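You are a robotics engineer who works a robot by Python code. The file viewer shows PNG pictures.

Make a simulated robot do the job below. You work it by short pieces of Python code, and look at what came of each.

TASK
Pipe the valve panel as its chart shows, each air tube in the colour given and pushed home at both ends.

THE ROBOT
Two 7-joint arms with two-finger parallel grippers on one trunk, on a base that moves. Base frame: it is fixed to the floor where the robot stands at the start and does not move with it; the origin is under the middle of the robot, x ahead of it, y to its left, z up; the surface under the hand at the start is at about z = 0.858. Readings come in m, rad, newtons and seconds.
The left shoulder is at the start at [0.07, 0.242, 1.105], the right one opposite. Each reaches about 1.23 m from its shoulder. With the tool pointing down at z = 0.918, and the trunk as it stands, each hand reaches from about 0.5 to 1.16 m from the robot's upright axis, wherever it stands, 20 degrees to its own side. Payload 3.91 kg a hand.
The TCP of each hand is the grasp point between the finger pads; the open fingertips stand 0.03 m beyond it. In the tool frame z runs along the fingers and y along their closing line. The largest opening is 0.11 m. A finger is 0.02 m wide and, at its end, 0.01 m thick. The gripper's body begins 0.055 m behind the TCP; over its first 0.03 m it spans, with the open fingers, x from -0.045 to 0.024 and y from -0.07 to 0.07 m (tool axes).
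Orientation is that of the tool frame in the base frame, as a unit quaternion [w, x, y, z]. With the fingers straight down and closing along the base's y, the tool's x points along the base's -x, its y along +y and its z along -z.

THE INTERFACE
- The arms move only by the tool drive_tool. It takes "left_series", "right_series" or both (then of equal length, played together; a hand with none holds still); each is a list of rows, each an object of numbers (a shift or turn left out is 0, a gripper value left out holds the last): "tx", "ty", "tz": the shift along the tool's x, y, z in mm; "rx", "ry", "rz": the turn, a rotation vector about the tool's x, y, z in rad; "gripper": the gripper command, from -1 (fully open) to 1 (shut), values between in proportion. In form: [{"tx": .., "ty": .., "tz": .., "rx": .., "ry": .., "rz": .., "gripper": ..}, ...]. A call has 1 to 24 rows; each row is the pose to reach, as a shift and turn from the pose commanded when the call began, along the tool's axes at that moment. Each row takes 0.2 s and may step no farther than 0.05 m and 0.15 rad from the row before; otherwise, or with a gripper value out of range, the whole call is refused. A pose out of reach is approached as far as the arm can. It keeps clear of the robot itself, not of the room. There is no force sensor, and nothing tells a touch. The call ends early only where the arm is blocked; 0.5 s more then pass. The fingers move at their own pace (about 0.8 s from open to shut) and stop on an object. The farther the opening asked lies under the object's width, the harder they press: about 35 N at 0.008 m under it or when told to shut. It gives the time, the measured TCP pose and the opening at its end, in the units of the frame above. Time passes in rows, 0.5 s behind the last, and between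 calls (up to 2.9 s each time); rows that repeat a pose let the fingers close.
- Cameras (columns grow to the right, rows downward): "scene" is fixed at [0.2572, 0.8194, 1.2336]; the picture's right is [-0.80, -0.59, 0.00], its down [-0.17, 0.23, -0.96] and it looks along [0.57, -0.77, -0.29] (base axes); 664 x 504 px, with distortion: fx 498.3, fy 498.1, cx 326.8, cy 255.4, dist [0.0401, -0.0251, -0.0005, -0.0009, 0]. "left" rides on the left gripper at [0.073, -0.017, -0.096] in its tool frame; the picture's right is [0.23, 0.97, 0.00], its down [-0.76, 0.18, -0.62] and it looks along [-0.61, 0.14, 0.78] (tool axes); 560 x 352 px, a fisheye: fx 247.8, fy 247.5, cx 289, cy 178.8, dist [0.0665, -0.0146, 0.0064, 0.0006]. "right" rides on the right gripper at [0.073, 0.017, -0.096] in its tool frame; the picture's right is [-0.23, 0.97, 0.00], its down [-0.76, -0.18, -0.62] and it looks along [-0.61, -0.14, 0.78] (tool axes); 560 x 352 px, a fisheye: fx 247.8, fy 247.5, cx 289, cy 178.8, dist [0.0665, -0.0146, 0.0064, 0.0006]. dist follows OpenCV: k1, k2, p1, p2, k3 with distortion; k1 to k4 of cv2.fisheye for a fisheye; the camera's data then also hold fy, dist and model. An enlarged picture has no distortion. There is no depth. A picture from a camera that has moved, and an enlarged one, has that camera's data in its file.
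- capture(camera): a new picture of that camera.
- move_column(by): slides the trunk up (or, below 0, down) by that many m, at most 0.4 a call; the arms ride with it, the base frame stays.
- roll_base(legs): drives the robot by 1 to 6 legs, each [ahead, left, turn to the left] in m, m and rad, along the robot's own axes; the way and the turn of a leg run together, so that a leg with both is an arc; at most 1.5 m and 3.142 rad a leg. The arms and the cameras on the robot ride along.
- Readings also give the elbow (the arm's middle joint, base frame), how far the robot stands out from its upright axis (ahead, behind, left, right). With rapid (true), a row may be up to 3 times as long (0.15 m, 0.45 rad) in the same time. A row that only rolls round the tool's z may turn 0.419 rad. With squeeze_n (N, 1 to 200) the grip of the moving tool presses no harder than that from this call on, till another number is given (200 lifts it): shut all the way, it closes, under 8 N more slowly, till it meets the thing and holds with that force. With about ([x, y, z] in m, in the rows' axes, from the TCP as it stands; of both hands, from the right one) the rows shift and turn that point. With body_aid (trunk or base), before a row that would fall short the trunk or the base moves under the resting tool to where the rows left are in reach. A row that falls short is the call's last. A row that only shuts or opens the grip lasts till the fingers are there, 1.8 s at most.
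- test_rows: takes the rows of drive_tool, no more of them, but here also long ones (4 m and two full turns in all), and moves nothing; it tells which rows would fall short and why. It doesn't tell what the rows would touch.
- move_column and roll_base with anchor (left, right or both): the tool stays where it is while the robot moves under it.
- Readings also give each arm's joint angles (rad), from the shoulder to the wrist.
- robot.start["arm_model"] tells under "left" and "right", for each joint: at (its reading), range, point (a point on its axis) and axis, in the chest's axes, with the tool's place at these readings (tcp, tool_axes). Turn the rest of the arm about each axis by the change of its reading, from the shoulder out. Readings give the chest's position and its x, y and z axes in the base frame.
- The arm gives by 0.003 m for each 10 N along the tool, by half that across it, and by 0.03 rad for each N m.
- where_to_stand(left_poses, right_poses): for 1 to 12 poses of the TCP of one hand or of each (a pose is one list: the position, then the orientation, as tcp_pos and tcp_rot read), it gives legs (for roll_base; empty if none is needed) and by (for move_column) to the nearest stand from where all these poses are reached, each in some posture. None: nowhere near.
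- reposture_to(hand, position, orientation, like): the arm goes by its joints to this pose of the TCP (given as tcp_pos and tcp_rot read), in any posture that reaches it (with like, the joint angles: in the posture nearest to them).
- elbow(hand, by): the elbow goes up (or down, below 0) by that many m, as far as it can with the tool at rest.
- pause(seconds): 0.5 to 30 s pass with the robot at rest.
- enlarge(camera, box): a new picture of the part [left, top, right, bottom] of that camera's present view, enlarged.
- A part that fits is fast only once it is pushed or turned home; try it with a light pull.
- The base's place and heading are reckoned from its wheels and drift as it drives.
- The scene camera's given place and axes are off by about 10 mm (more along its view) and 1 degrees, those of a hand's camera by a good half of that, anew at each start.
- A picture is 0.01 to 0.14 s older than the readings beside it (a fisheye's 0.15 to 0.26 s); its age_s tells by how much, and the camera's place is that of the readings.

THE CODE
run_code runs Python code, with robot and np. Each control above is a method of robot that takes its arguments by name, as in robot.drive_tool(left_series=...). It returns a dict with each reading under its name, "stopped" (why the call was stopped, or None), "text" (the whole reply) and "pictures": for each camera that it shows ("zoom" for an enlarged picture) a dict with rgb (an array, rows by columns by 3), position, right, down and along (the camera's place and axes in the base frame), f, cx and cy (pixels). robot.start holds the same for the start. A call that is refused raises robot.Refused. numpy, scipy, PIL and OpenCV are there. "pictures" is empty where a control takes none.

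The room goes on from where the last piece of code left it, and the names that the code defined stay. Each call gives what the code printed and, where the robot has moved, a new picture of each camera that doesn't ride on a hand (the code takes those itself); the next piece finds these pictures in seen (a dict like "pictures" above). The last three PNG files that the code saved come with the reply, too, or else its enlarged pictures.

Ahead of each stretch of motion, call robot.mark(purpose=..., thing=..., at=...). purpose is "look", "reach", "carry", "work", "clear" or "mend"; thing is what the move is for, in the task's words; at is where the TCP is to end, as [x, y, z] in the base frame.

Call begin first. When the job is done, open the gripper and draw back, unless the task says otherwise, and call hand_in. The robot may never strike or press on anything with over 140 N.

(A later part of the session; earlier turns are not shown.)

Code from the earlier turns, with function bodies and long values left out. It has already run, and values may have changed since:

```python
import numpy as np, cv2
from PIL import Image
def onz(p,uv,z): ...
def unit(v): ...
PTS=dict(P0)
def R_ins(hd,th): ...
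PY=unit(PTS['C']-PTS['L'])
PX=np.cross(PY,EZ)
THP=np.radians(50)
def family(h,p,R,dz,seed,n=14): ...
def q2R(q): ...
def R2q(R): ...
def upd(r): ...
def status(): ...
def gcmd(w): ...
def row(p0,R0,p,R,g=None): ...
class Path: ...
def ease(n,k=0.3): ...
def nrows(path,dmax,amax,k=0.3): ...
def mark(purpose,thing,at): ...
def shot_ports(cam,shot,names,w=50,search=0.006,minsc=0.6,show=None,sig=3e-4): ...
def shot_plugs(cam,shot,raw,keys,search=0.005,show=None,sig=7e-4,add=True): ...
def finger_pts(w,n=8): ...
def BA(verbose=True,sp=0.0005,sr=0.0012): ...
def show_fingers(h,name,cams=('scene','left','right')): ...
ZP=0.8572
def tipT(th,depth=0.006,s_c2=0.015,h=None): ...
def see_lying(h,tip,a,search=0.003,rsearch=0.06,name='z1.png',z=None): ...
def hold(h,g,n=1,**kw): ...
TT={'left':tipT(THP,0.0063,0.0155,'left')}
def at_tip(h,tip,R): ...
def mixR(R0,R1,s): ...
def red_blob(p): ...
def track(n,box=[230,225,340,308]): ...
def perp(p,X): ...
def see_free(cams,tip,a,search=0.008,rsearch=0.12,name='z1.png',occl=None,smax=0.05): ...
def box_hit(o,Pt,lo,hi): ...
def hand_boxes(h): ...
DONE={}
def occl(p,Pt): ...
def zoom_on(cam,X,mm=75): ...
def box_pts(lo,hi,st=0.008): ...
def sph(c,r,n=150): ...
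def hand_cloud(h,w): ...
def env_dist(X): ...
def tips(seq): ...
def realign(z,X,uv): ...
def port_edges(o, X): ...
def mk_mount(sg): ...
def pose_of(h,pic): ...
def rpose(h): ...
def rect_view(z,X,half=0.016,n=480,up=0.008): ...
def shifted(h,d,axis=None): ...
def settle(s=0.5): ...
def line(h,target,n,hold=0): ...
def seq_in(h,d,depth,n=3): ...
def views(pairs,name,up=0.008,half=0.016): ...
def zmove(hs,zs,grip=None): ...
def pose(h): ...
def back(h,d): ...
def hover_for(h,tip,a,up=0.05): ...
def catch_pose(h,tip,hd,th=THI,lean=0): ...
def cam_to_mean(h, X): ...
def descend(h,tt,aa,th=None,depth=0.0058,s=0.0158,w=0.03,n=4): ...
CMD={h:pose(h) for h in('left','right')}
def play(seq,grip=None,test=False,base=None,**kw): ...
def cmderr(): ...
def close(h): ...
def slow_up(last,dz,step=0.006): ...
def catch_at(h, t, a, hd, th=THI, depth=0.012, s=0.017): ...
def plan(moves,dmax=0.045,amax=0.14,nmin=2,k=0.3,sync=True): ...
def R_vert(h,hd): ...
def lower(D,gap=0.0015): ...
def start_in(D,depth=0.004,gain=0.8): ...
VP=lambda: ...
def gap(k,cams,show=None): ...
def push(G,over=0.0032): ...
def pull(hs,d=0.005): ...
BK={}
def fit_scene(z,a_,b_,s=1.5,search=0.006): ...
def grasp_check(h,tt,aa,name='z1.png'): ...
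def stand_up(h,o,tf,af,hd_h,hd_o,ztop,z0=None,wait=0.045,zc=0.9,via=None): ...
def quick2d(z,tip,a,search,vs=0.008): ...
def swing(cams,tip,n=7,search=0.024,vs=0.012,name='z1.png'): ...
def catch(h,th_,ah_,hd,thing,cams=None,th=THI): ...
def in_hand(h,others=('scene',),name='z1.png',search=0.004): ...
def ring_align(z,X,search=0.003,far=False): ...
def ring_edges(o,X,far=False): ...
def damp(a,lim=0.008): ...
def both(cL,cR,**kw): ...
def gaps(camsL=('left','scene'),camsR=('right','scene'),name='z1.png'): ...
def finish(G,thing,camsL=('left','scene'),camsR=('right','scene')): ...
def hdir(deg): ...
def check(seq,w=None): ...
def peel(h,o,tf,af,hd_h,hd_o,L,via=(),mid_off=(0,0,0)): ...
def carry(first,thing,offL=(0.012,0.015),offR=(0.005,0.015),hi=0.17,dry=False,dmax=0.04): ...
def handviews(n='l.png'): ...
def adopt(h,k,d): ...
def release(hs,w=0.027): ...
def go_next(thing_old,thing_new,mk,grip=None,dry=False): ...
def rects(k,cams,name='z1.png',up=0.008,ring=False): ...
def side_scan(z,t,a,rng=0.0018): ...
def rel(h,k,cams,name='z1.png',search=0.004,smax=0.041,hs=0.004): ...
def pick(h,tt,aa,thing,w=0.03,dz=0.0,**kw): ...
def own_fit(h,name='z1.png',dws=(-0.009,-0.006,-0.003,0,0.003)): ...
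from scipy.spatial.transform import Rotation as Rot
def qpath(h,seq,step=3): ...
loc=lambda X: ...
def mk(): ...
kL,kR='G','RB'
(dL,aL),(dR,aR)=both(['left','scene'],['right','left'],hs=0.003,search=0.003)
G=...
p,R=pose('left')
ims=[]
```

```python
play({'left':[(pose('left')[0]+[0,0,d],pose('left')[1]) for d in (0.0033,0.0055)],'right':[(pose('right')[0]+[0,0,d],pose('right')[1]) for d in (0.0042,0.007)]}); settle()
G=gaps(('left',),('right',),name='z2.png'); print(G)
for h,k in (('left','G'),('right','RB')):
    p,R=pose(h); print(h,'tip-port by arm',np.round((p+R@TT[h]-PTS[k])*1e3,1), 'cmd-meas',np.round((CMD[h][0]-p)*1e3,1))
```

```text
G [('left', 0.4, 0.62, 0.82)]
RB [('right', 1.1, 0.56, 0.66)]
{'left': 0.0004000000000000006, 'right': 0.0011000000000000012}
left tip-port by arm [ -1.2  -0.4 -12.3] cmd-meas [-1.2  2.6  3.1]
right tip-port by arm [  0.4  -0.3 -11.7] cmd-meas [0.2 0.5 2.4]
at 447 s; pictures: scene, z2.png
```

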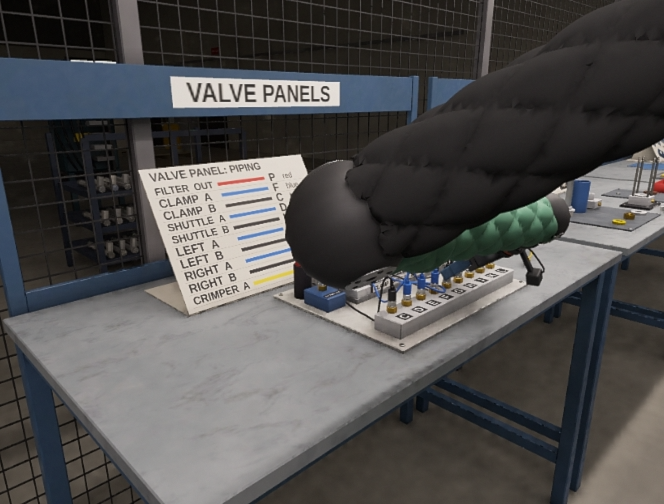

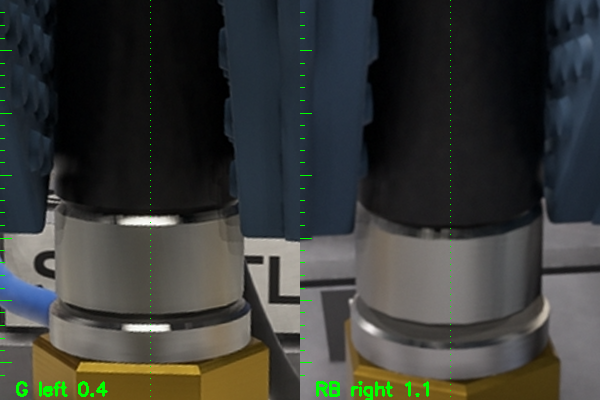

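```python
DONE.update({'G':'black','RB':'black'})
tt,aa=BK['yn']; hv=hover_for('right',tt,aa); print(hv[0],Rot.from_matrix(pose('right')[1].T@hv[1]).as_rotvec())
def mk():
    bL=back('left',0.08); bR=back('right',0.08); cw=catch_pose('left',[0.54,-0.20,1.02],hdir(30))
    return {'left':[bL,(np.array([0.525,-0.11,1.045]),mixR(bL[1],cw[1],0.45)),cw],'right':[bR,(np.array([0.68,-0.41,1.03]),mixR(bR[1],hv[1],0.5)),hv]}
go_next('black air tube',('yellow air tube','right'),mk,dry=True); seq=plan(mk()); qpath('right',seq); qpath('left',seq,6)
cl=hand_cloud('right',0.03)
print([round(float((cl@R.T+p)[:,2].min()),3) for p,R in seq['right']])
```

```text
[ 0.5634 -0.454   0.9312] [0.0948 0.3455 2.8603]
n 33 {'lblocks': (0.016, 0), 'lports': (0.004, 1), 'ljm': (0.203, 13), 'rblocks': (0.013, 0), 'rports': (0.004, 2), 'hands': (0.177, 0), 'arms': (0.254, 0)} end elbows {'left': array([0.52, 0.39, 1.14]), 'right': array([ 0.19, -0.77,  1.31])}
every row is in reach
0 [ 1.33  0.92 -1.86  1.6   2.19 -0.61 -1.21] 0.0 [ 0.42 -0.65  1.31] 0.67
3 [ 1.23  0.96 -1.69  1.62  2.08 -0.69 -1.15] 0.0 [ 0.39 -0.67  1.28] 0.78
6 [ 1.2   1.05 -1.57  1.66  2.05 -0.79 -1.09] 0.0 [ 0.36 -0.7   1.29] 0.81
9 [ 1.2   1.12 -1.54  1.71  2.   -0.84 -0.69] 0.0 [ 0.33 -0.72  1.3 ] 0.8
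12 [ 1.19  1.19 -1.53  1.77  1.97 -0.9  -0.26] 0.0 [ 0.29 -0.74  1.32] 0.75
15 [ 1.18  1.25 -1.51  1.82  1.96 -0.95  0.14] 0.0 [ 0.27 -0.75  1.32] 0.7
18 [ 1.15  1.3  -1.5   1.85  1.97 -1.    0.52] 0.0 [ 0.24 -0.76  1.33] 0.67
21 [ 1.1   1.33 -1.49  1.86  1.99 -1.02  0.87] 0.0 [ 0.22 -0.76  1.33] 0.65
24 [ 1.03  1.36 -1.49  1.86  2.03 -1.02  1.19] 0.0 [ 0.21 -0.77  1.33] 0.65
27 [ 0.96  1.37 -1.48  1.85  2.06 -0.99  1.41] 0.0 [ 0.2  -0.77  1.32] 0.66
30 [ 0.9   1.37 -1.45  1.85  2.07 -0.98  1.5 ] 0.0 [ 0.19 -0.77  1.32] 0.67
32 [ 0.88  1.37 -1.42  1.85  2.07 -0.99  1.51] 0.0 [ 0.19 -0.77  1.31] 0.67
0 [ 1.01  0.45 -1.76  2.09  0.03 -1.49  1.64] 0.0 [0.5  0.44 1.13] 0.43
6 [ 0.92  0.48 -1.66  2.26 -0.   -1.64  1.54] 0.0 [0.47 0.46 1.1 ] 0.26
12 [ 0.92  0.47 -1.59  2.31  0.08 -1.61  1.41] 0.0 [0.47 0.45 1.1 ] 0.2
18 [ 0.96  0.43 -1.57  2.3   0.17 -1.55  1.3 ] 0.0 [0.49 0.43 1.11] 0.21
24 [ 1.    0.38 -1.56  2.26  0.28 -1.45  1.2 ] 0.0 [0.51 0.4  1.13] 0.25
30 [ 1.03  0.34 -1.56  2.22  0.34 -1.39  1.15] 0.0 [0.52 0.39 1.14] 0.29
32 [ 1.03  0.34 -1.56  2.22  0.34 -1.39  1.14] 0.0 [0.52 0.39 1.14] 0.29
[0.908, 0.911, 0.916, 0.927, 0.942, 0.959, 0.967, 0.971, 0.975, 0.978, 0.981, 0.983, 0.985, 0.987, 0.988, 0.989, 0.99, 0.99, 0.987, 0.983, 0.976, 0.969, 0.96, 0.95, 0.94, 0.93, 0.921, 0.914, 0.908, 0.904, 0.902, 0.901, 0.901]
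at 447 s; pictures: scene
```

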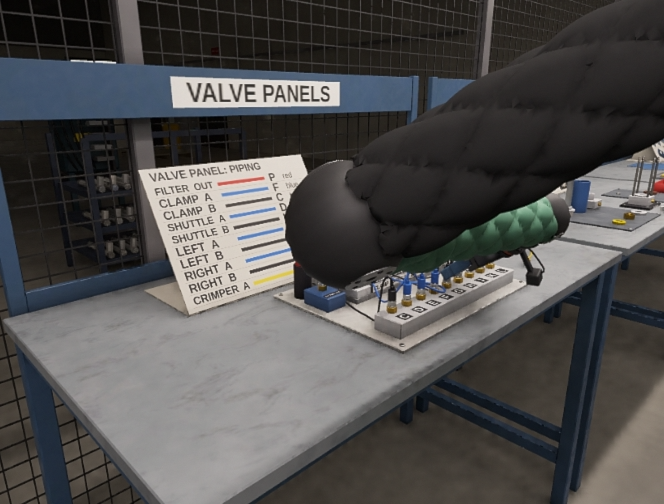

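```python
ok=go_next('black air tube',('yellow air tube','right'),mk,grip={'left':{12:gcmd(0.06)},'right':{10:gcmd(0.032)}})
if ok:
    tt,aa=see_lying('right',tt,aa,search=0.005,rsearch=0.12); handviews()
```

```text
spring {'left': array([-0.8,  0.3,  2.8]), 'right': array([-0.9,  0.9,  2.1])} 0.0273 0.0267
n 33 {'lblocks': (0.019, 0), 'lports': (0.004, 1), 'ljm': (0.206, 13), 'rblocks': (0.016, 0), 'rports': (0.003, 0), 'hands': (0.177, 0), 'arms': (0.254, 0)} end elbows {'left': array([0.52, 0.39, 1.14]), 'right': array([ 0.19, -0.77,  1.31])}
every row is in reach
left [ 0.5287 -0.1881  1.0626] [ 0.36   0.313  0.869 -0.128] w 0.0593 q [ 1.21  0.33 -1.72  2.23  0.38 -1.34  1.32] el [0.56 0.38 1.21]
right [ 0.5627 -0.4547  0.9319] [-0.264  0.603  0.72   0.219] w 0.0317 q [ 1.48  1.35 -2.12  1.86  2.22 -0.87  1.42] el [ 0.22 -0.76  1.37]
t 455.5 chest [0.0103, -0.0049, 1.405]
plug [ 0.5556 -0.4158  0.8572] [-0.1736  0.9848  0.    ] score 0.66 free z [ 0.5554 -0.4156  0.8559] 0.68
at 456 s; pictures: scene, z1.png, l.png
```

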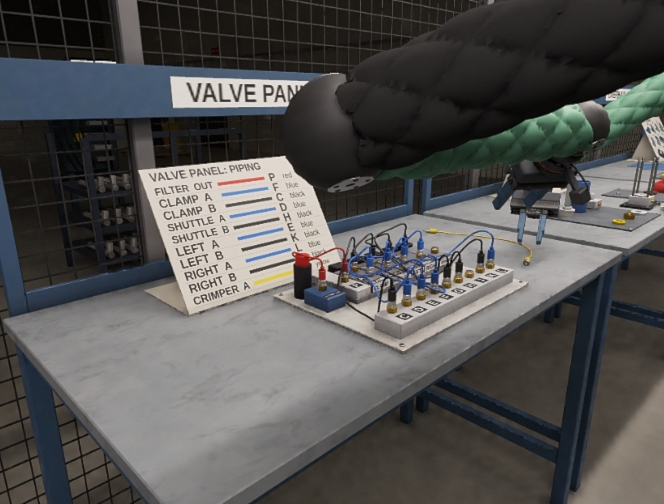

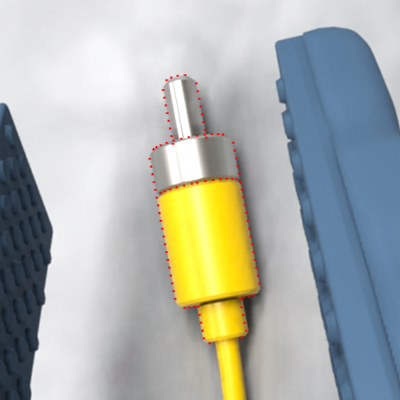

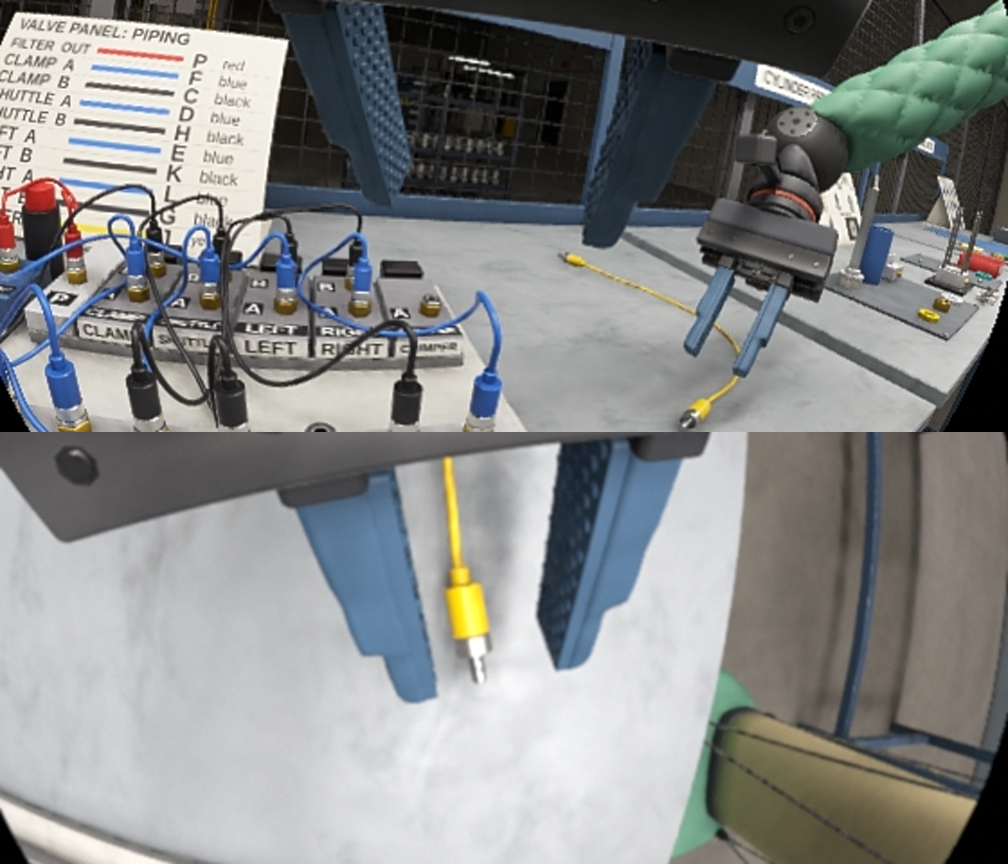

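```python
ok=pick('right',tt,aa,'yellow air tube',s=0.0168,dz=-0.0012); print(ok); status()
p,R=pose('right'); Rh=R_ins(-PY,THP); print(Rot.from_matrix(R.T@Rh).as_rotvec())
w=[(p+[0.003,-0.003,0.045],R),at_tip('right',np.array([0.575,-0.42,1.03]),mixR(R,Rh,0.5)),at_tip('right',np.array([0.595,-0.41,1.172]),Rh)]
seq=plan({'right':w},dmax=0.04); check(seq); print(play(seq,test=True)); qpath('right',seq)
```

```text
plug minus wanted: along 1.5 side -1.2 up -1.2 score 0.67 c1 z 0.8523
width 0.0135
True
left [ 0.5293 -0.1895  1.0639] [ 0.36   0.313  0.869 -0.128] w 0.0593 q [ 1.21  0.33 -1.72  2.23  0.38 -1.34  1.32] el [0.56 0.38 1.21]
right [ 0.5624 -0.457   0.8832] [-0.26   0.604  0.721  0.218] w 0.0135 q [ 1.39  1.3  -2.11  1.79  2.25 -0.82  1.35] el [ 0.24 -0.76  1.36]
t 458.0 chest [0.0104, -0.0048, 1.405]
[-0.2572 -0.3559 -2.862 ]
n 32 {'rtable': (0.003, 0), 'hands': (0.187, 16), 'arms': (0.274, 31)} end elbows {'left': array([0.53, 0.38, 1.15]), 'right': array([ 0.12, -0.79,  1.39])}
every row is in reach
0 [ 1.3   1.3  -2.    1.78  2.22 -0.84  1.37] 0.0 [ 0.24 -0.76  1.34] 0.57
3 [ 1.17  1.34 -1.79  1.8   2.15 -0.91  1.44] 0.0 [ 0.21 -0.77  1.33] 0.71
6 [ 1.12  1.39 -1.66  1.86  2.09 -0.96  1.36] 0.0 [ 0.19 -0.77  1.34] 0.65
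9 [ 1.09  1.42 -1.55  1.92  2.03 -0.97  1.07] 0.0 [ 0.18 -0.78  1.35] 0.59
12 [ 1.07  1.45 -1.47  1.96  2.01 -0.95  0.72] 0.0 [ 0.16 -0.78  1.35] 0.55
15 [ 1.05  1.48 -1.41  2.    2.01 -0.93  0.35] 0.0 [ 0.15 -0.78  1.36] 0.51
18 [ 1.05  1.51 -1.35  2.04  2.06 -0.91 -0.05] 0.0 [ 0.13 -0.79  1.37] 0.48
21 [ 1.05  1.54 -1.29  2.06  2.14 -0.92 -0.46] 0.0 [ 0.12 -0.79  1.38] 0.45
24 [ 1.07  1.55 -1.25  2.07  2.22 -0.95 -0.85] 0.0 [ 0.12 -0.79  1.39] 0.45
27 [ 1.07  1.55 -1.21  2.07  2.27 -0.98 -1.1 ] 0.0 [ 0.12 -0.79  1.39] 0.45
30 [ 1.07  1.55 -1.2   2.07  2.29 -0.99 -1.17] 0.0 [ 0.12 -0.79  1.39] 0.45
31 [ 1.07  1.55 -1.19  2.07  2.29 -0.99 -1.17] 0.0 [ 0.12 -0.79  1.39] 0.45
at 458 s; pictures: scene, z1.png
```

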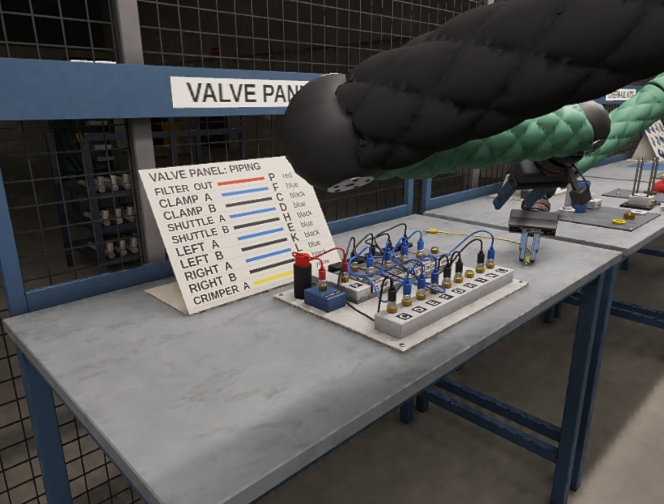

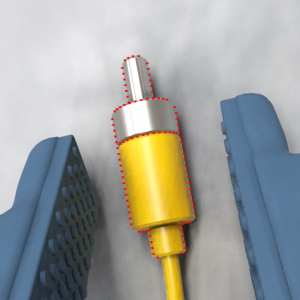

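```python
mark('carry','yellow air tube',w[-1][0]); play(seq); settle(); status()
zl=zoom_on('left',np.array([0.74,-0.48,ZP]),260); Image.fromarray(zl['rgb']).resize((int(zl['rgb'].shape[1]*1.5),int(zl['rgb'].shape[0]*1.5))).save('zl.png'); in_hand('right',[],name='z2.png'); handviews()
```

```text
left [ 0.5292 -0.1895  1.0639] [ 0.36   0.313  0.869 -0.128] w 0.0593 q [ 1.21  0.33 -1.72  2.23  0.37 -1.34  1.32] el [0.56 0.38 1.21]
right [ 0.5899 -0.4338  1.2143] [ 0.325 -0.581  0.693  0.276] w 0.0135 q [ 1.53  1.57 -1.66  2.08  2.3  -0.98 -1.18] el [ 0.1  -0.78  1.4 ]
t 466.1 chest [0.0099, -0.0053, 1.4059]
right [18.05  0.35 46.33] was [18.6 -0.2 46.6] ang 49.9 1.1 0.65
at 466 s; pictures: scene, zl.png, z2.png, l.png
```

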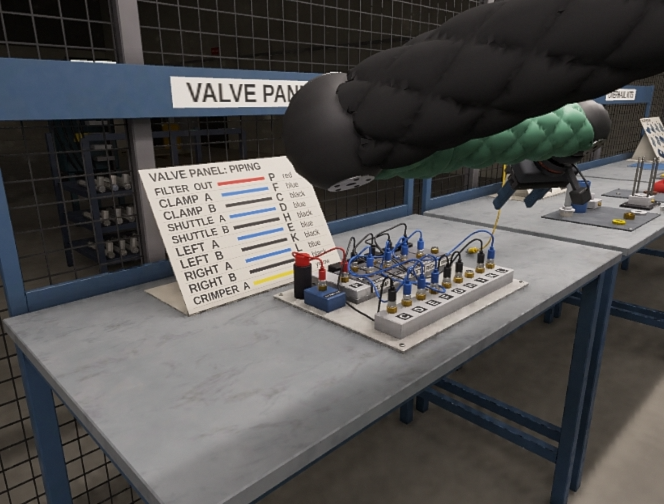

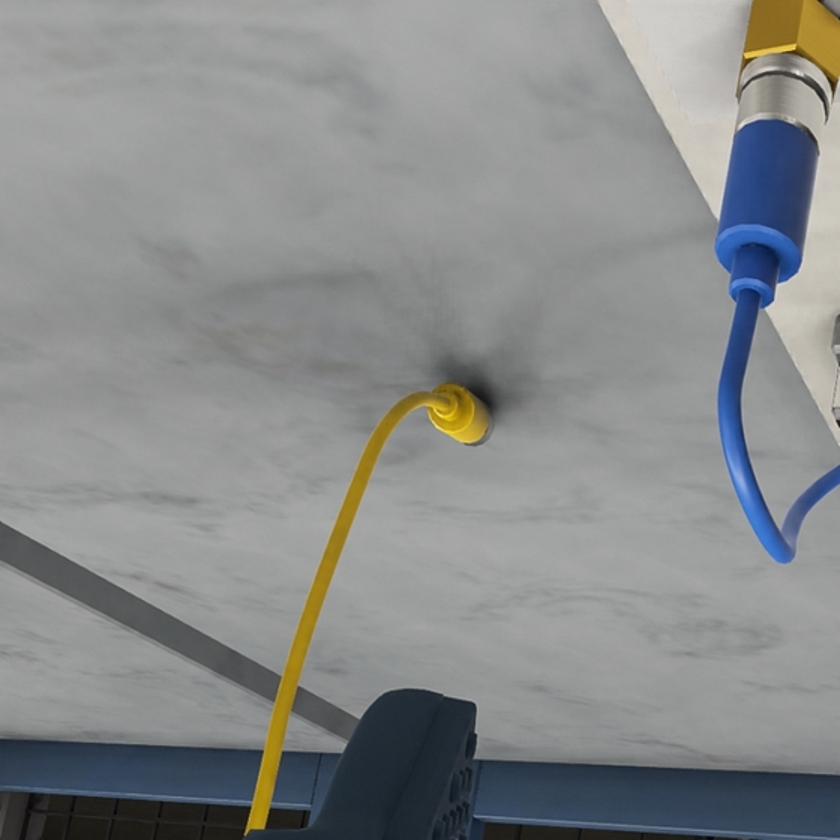

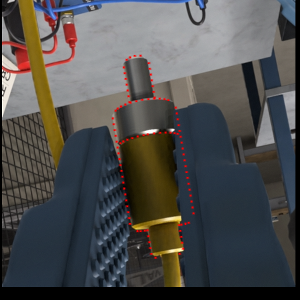

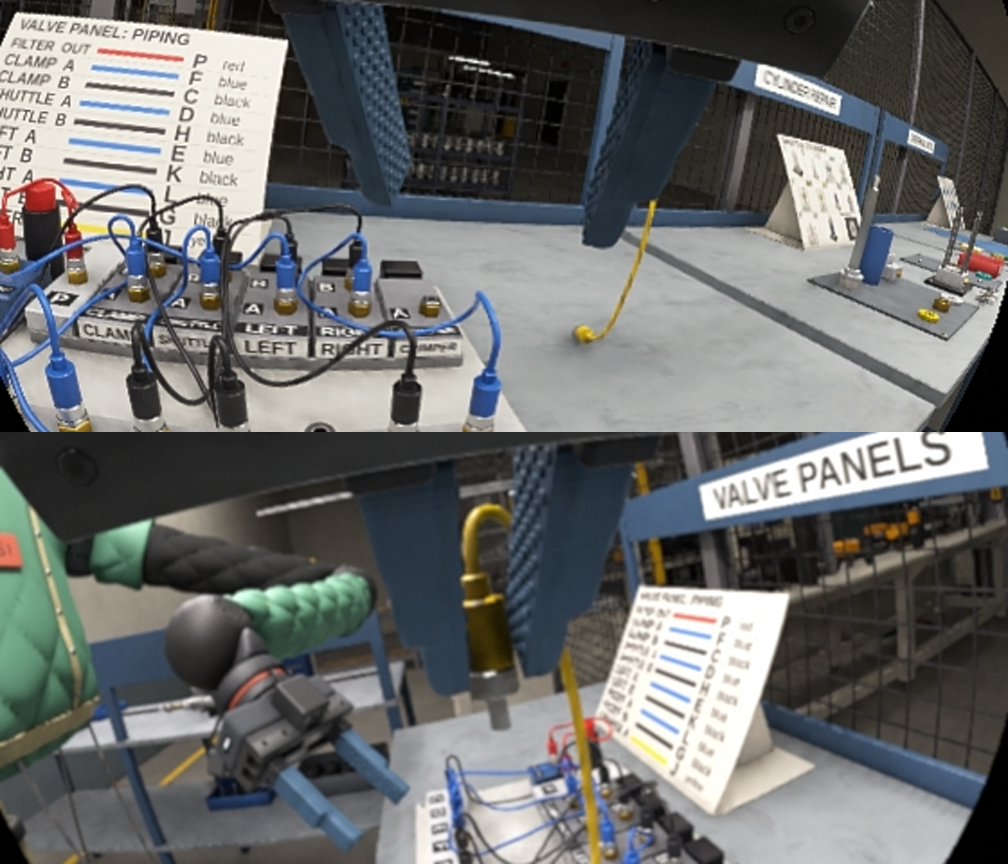

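```python
tf=onz(zl,np.array([(480,428)])/1.5,0.854)[0]; rf=onz(zl,np.array([(453,405)])/1.5,0.868)[0]; af=unit((tf-rf)*[1,1,0]); print(tf,rf,af,np.linalg.norm(tf-rf))
hdL=hdir(10)
seq,hang=stand_up('right','left',tf,af,-PY,hdL,1.282,z0=1.185)
cw=catch_pose('left',np.array([hang[0],hang[1],0.91])+0.045*unit(hdL),hdL)
seq['left']=plan({'left':[catch_pose('left',[0.60,-0.355,1.005],hdir(20)),cw]},dmax=0.04,nmin=25)['left']
print(hang); check(seq); t=play(seq,test=True); print(t)
if 'every row' in t:
    mark('carry','yellow air tube',seq['right'][-1][0]); play(seq); settle(2.0); status()
    th_,ah_=swing(['scene','left'],[hang[0],hang[1],0.9],n=5); handviews()
```

```text
[ 0.7174 -0.4512  0.854 ] [ 0.6861 -0.43    0.868 ] [ 0.8271 -0.562  -0.    ] 0.04034335182294573
[ 0.7058 -0.4434  0.854 ]
n 28 {'hands': (0.17, 14), 'arms': (0.185, 18)} end elbows {'left': array([0.51, 0.12, 1.1 ]), 'right': array([ 0.2 , -0.77,  1.37])}
every row is in reach
left [ 0.6461 -0.4203  0.9552] [ 0.374  0.16   0.911 -0.067] w 0.0593 q [ 1.08 -0.14 -1.7   1.49  0.31 -1.34  1.47] el [0.54 0.13 1.16]
right [ 0.6982 -0.4868  1.3265] [ 0.324 -0.584  0.694  0.269] w 0.0135 q [ 1.65  1.42 -1.56  1.81  2.36 -1.21 -1.13] el [ 0.19 -0.77  1.41]
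t 475.6 chest [0.0115, -0.0089, 1.4063]
scene lat [-7. -7. -7. -7. -7.] vert [-5.2 -5.2 -5.1 -5.2 -5.2] sc [0.69 0.69 0.69 0.69 0.69]
left lat [10.5 10.4 10.5 10.4 10.4] vert [-6.1 -6.  -6.1 -6.  -6. ] sc [0.5  0.51 0.51 0.5  0.51]
mean tip [ 0.7196 -0.459   0.9019] [ 0.0393 -0.0316 -0.9987] [1. 1.]
at 476 s; pictures: scene, z1.png, l.png
```

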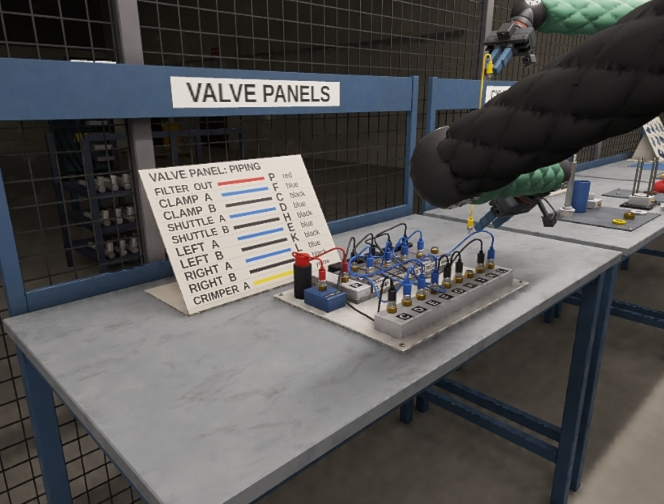

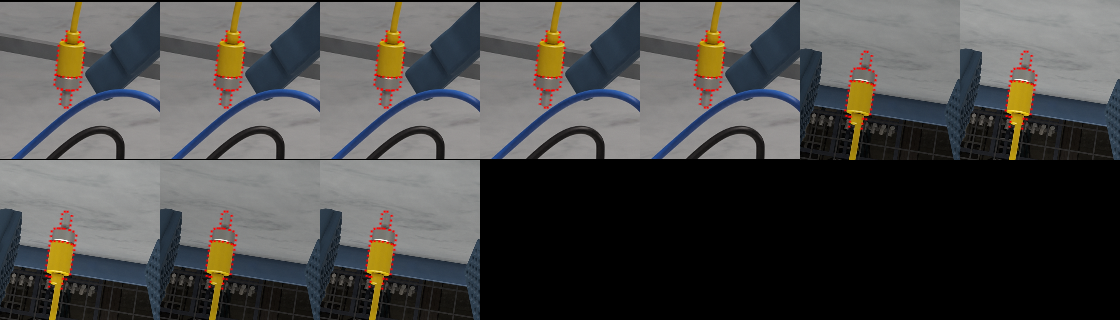

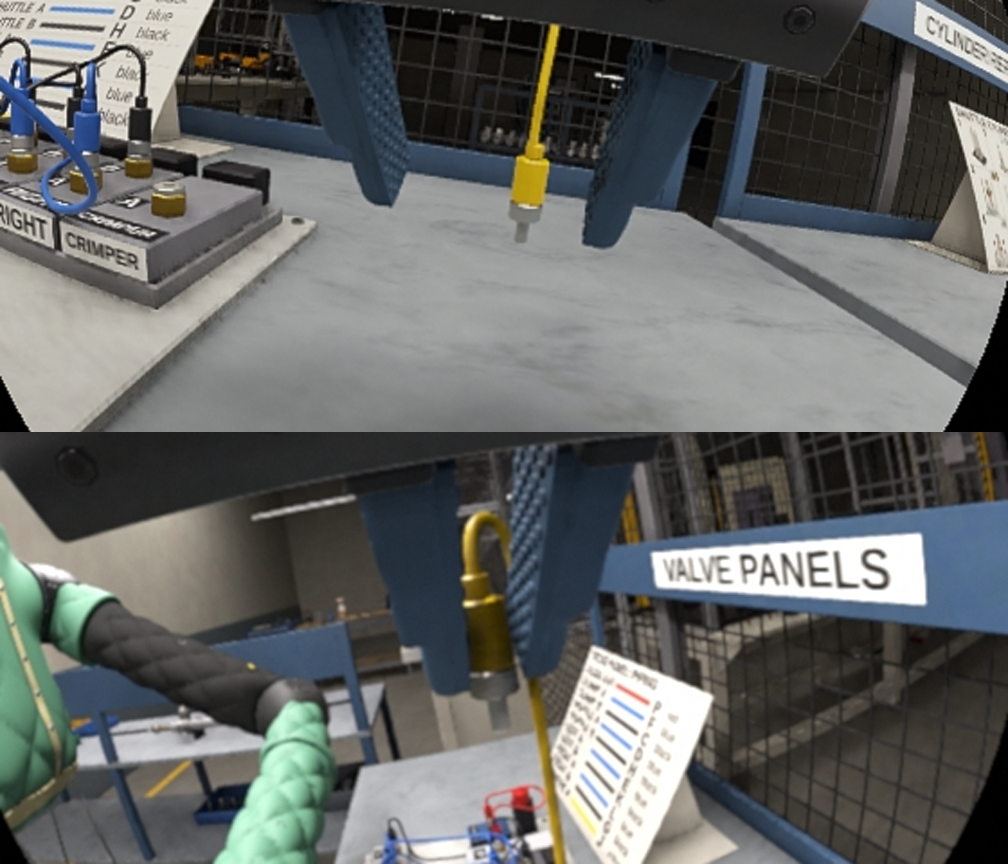

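```python
th_,ah_=see_free(['left','scene'],th_,ah_,search=0.002,rsearch=0,occl=occl)
ok=catch('left',th_,ah_,hdL,'yellow air tube'); print(ok)
if ok:
    in_hand('left',['scene'],name='z1.png'); in_hand('right',['scene'],name='z2.png')
```

```text
view scores [np.float64(0.69), np.float64(0.68)] tri res mm [0.6 0.6]
plug [ 0.7195 -0.4591  0.9011] [ 0.0331 -0.0312 -0.999 ] 0.62
n 5 {'ljm': (0.202, 4), 'hands': (0.205, 4), 'arms': (0.2, 4)} end elbows {'left': array([0.52, 0.09, 1.14]), 'right': array([ 0.2 , -0.78,  1.4 ])}
view scores [np.float64(0.63), np.float64(0.62)] tri res mm [0.4 0.4]
plug [ 0.7205 -0.4606  0.9011] [ 0.0192 -0.0307 -0.9993] 0.61
off: toward hand -0.8 side -0.8 up 1.2
width 0.014
True
   scene shift [0.2 0.4] turn 0.4 0.57
left [18.53 -1.77 42.29] was [19.5 -1.8 43.1] ang 45.3 -0.5 0.54
   scene shift [-1.2 -0.3] turn 0.3 0.63
right [17.46  0.13 47.31] was [18.1  0.3 46.3] ang 49.9 0.8 0.62
at 478 s; pictures: scene, z3.png, z1.png, z2.png
```

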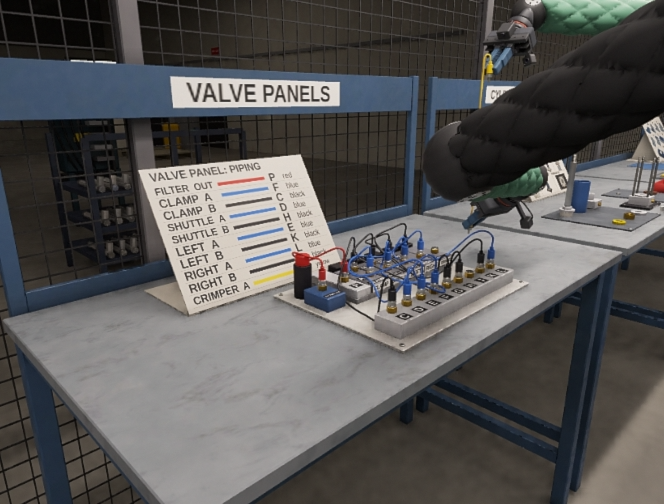

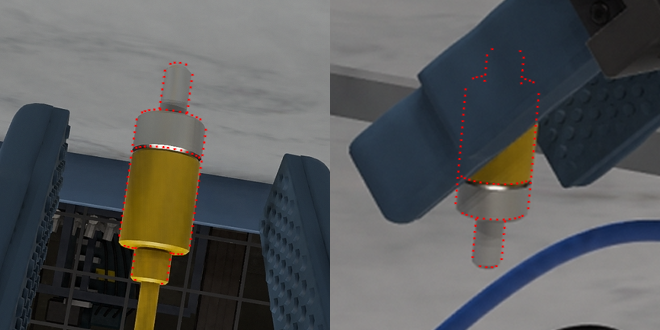

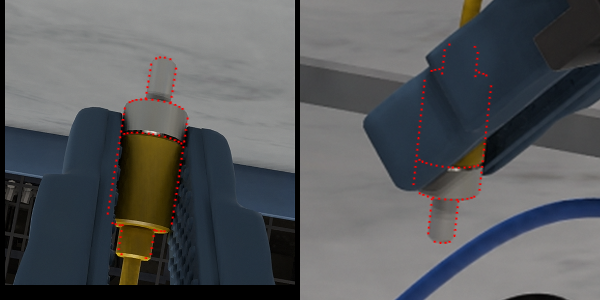

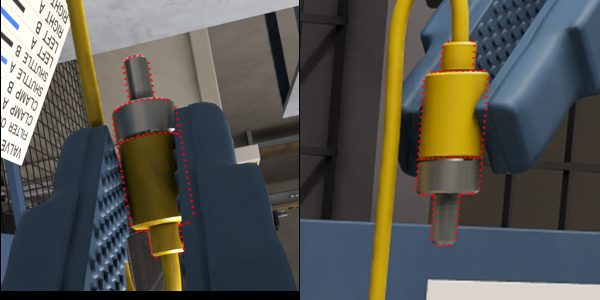

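```python
kL,kR='J','CR'
RR=R_vert('right',-PY); RL=R_vert('left',-PX)
wL=[at_tip('left',np.array([0.665,-0.39,1.02]),mixR(pose('left')[1],RL,0.5)),at_tip('left',PTS[kL]+[0.004,-0.04,0.16],RL),at_tip('left',PTS[kL]+[0,0,0.07],RL),at_tip('left',PTS[kL]+[0,0,0.007],RL)]
wR=[at_tip('right',np.array([0.73,-0.43,1.28]),RR),at_tip('right',PTS[kR]+[0.012,-0.015,0.235],RR),at_tip('right',PTS[kR]+[0.003,0.0,0.085],RR),at_tip('right',PTS[kR]+[0,0,0.007],RR)]
seq=plan({'left':wL,'right':wR},dmax=0.04); check(seq); tips(seq); print(play(seq,test=True))
print(np.round([p+R@TT['left'] for p,R in seq['left']],3))
```

```text
n 26 {'lblocks': (0.032, 25), 'lports': (0.015, 22), 'ljm': (0.201, 0), 'rblocks': (0.031, 25), 'rports': (0.024, 25), 'hands': (0.122, 25), 'arms': (0.171, 6)} end elbows {'left': array([0.52, 0.36, 1.13]), 'right': array([ 0.3 , -0.71,  1.21])}
boot span [0.381 0.377 0.369 0.355 0.336 0.314 0.293 0.277 0.268 0.254 0.236 0.218 0.203 0.192 0.186 0.184 0.184 0.184 0.184 0.183 0.182 0.181 0.181 0.18
 0.18  0.18 ]
every row is in reach
[[ 0.721 -0.459  0.902]
 [ 0.72  -0.458  0.905]
 [ 0.716 -0.456  0.913]
 [ 0.711 -0.452  0.927]
 [ 0.703 -0.445  0.947]
 [ 0.693 -0.434  0.97 ]
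 [ 0.682 -0.419  0.993]
 [ 0.671 -0.401  1.012]
 [ 0.661 -0.381  1.024]
 [ 0.649 -0.352  1.035]
 [ 0.638 -0.318  1.044]
 [ 0.628 -0.281  1.052]
 [ 0.619 -0.247  1.057]
 [ 0.612 -0.219  1.061]
 [ 0.61  -0.202  1.062]
 [ 0.608 -0.189  1.053]
 [ 0.607 -0.178  1.035]
 [ 0.606 -0.17   1.012]
 [ 0.606 -0.165  0.987]
 [ 0.606 -0.164  0.965]
 [ 0.606 -0.164  0.946]
 [ 0.606 -0.164  0.93 ]
 [ 0.606 -0.164  0.919]
 [ 0.606 -0.164  0.912]
 [ 0.606 -0.164  0.909]
 [ 0.606 -0.164  0.909]]
at 478 s; pictures: scene
```

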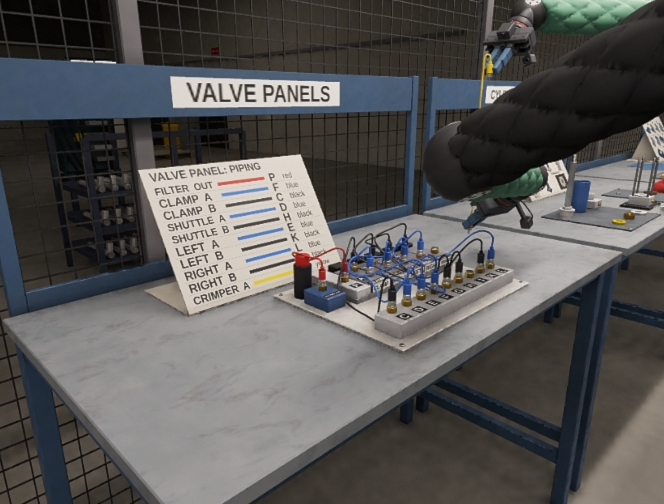

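```python
mark('carry','yellow air tube',wR[-1][0]); play(seq); settle(); status(); handviews()
(dL,aL),(dR,aR)=both(['left','scene'],['right','scene','left'],search=0.006)
```

```text
left [ 0.5889 -0.1592  0.9535] [ 0.383  0.082  0.92  -0.031] w 0.014 q [ 1.04  0.29 -1.73  2.02  0.18 -1.58  1.63] el [0.52 0.36 1.13]
right [ 0.7314 -0.3093  0.9528] [ 0.324 -0.585  0.693  0.27 ] w 0.0135 q [ 1.2   1.1  -1.71  1.72  2.28 -0.64 -1.37] el [ 0.33 -0.71  1.3 ]
t 484.6 chest [0.013, -0.0039, 1.4048]
  left/J hole 1.24 [-2.3 -1.4] ring 0.73 [-2.3 -1.3] plug 0.65 side 0.67 (-0.0) shift [-2.2 -0.9] 
  scene/J hole 0.93 [-0.1  0.1] ring 0.73 [-0.2 -0.1] plug 0.65 side 0.75 (-0.0) shift [0.2 0. ] 
left J tip-port mm [-2.21  2.31  9.75] res [0.14 0.53] | joint [-2.27  2.39  9.59] axis [0.005 0.007] | pred [-1.3 -0.1  8.4] views 2
  right/CR hole 1.10 [ 0.6 -1.2] ring 0.67 [ 0.6 -1.2] plug 0.61 side 0.67 (0.0) shift [ 1.2 -1.4] 
  scene/CR hole 0.06 [ 0.6 -0.6] ring 0.36 [-0.1 -0.2] plug 0.10 side 0.05 (0.2) shift [ 0.1 -0.4] DROPPED
  left/CR hole 0.83 [-3.4 -0.9] ring 0.73 [-3.6 -0.9] plug 0.67 side 0.69 (0.0) shift [-0.2 -1.5] 
right CR tip-port mm [-1.32  0.29  9.03] res [0.16 0.27] | joint [-1.3   0.22  8.81] axis [-0.002 -0.003] | pred [-2.5  0.6  7.5] views 2
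at 485 s; pictures: scene, l.png, z1.png
```

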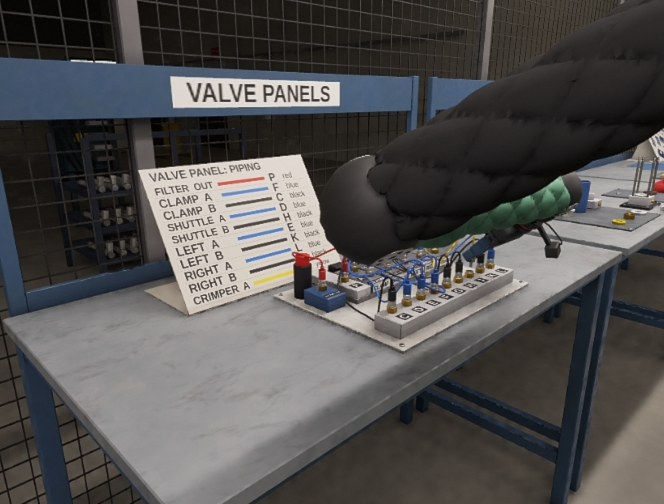

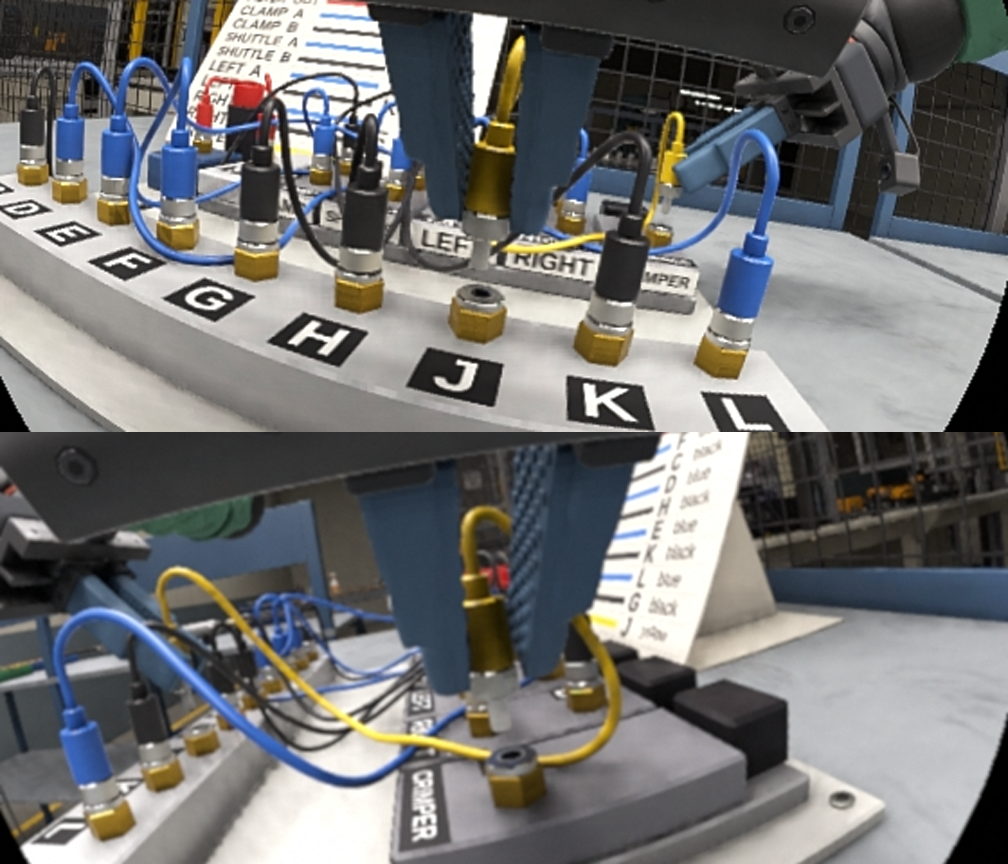

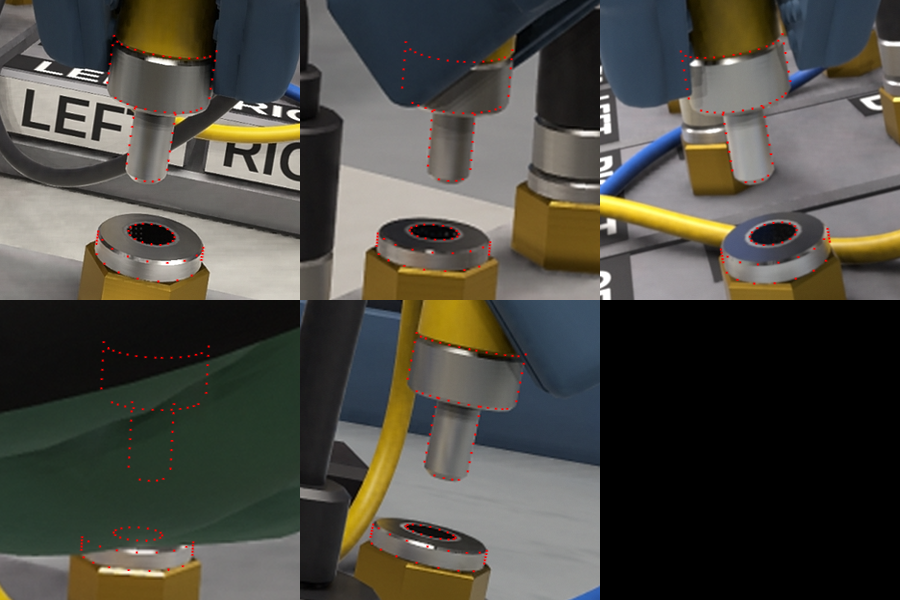

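```python
adopt('left',kL,dL); adopt('right',kR,dR)
lower({'left':(dL,None),'right':(dR,None)},gap=0.002)
(dL,aL),(dR,aR)=both(['left','scene'],['right','left'],hs=0.004,search=0.004); handviews()
```

```text
left TT [0.0185 0.0004 0.0404]
right TT [ 0.0163 -0.0011  0.0462]
  left/J hole 1.01 [-1.7  0. ] ring 0.64 [-1.7 -0.1] plug 0.66 side 0.73 (0.0) shift [0.3 0.9] 
  scene/J hole 0.90 [-0.   0.1] ring 0.71 [-0.2 -0.2] plug 0.63 side 0.74 (-0.0) shift [0.2 0.6] 
left J tip-port mm [-0.52 -0.13  2.66] res [0.14 0.04] | joint [-0.39 -0.09  2.72] axis [0.008 0.001] | pred [-0.4  0.2  3.4] views 2
  right/CR hole 0.91 [ 0.1 -0.9] ring 0.63 [-0.  -0.8] plug 0.64 side 0.65 (0.0) shift [-0.3  0.9] 
  left/CR hole 0.79 [-2.3  0.1] ring 0.75 [-2.2 -0. ] plug 0.70 side 0.69 (0.0) shift [0.7 0.8] 
right CR tip-port mm [-0.78  0.11  1.98] res [0.13 0.18] | joint [-0.74  0.07  1.8 ] axis [-0.006 -0.002] | pred [-0.2  0.7  2.5] views 2
at 486 s; pictures: scene, z1.png, l.png
```

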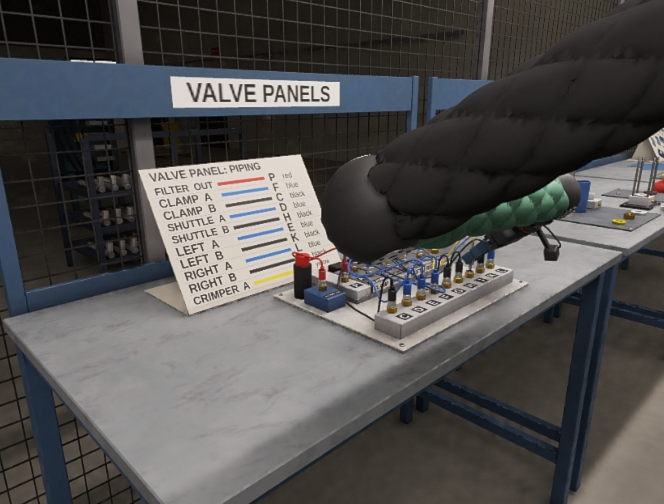

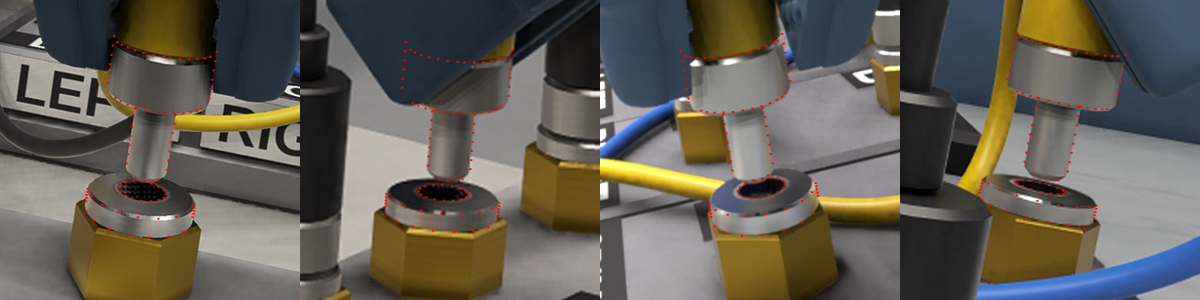

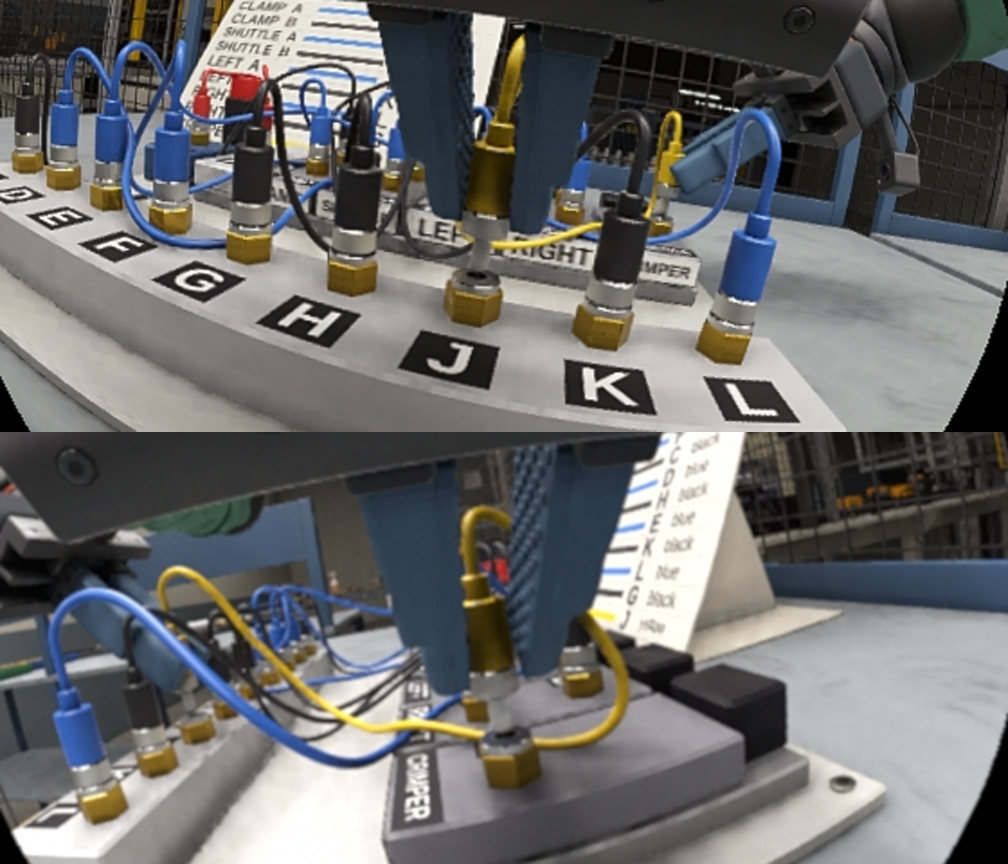

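```python
mark('work','yellow air tube',pose('right')[0]-[0,0,0.014]); start_in({'left':dL,'right':dR})
G=gaps(camsR=('right',)); print(G)
if max(G.values())<0.0102:
    G=finish(G,'yellow air tube',camsL=('left',),camsR=('right',)); print(G)
for h,k in (('left','J'),('right','CR')):
    p,R=pose(h); print(h,'tip-port by arm',np.round((p+R@TT[h]-PTS[k])*1e3,1), 'cmd-meas',np.round((CMD[h][0]-p)*1e3,1))
handviews()
```

```text
J [('left', 9.0, 0.65, 0.59), ('scene', 8.4, 0.61, 0.69)]
CR [('right', 8.8, 0.65, 0.64)]
{'left': 0.008700000000000005, 'right': 0.008800000000000006}
J [('left', 0.1, 0.67, 0.75)]
CR [('right', -0.2, 0.74, 0.63)]
J [('left', 0.1, 0.73, 0.75)]
CR [('right', -0.1, 0.71, 0.65)]
{'left': 0.00010000000000000048, 'right': -9.999999999999961e-05}
left tip-port by arm [  0.5  -0.1 -11.2] cmd-meas [-0.8  2.2  1.3]
right tip-port by arm [  1.3  -0.3 -11. ] cmd-meas [1.5 0.5 0.9]
at 491 s; pictures: scene, z1.png, z2.png, l.png
```

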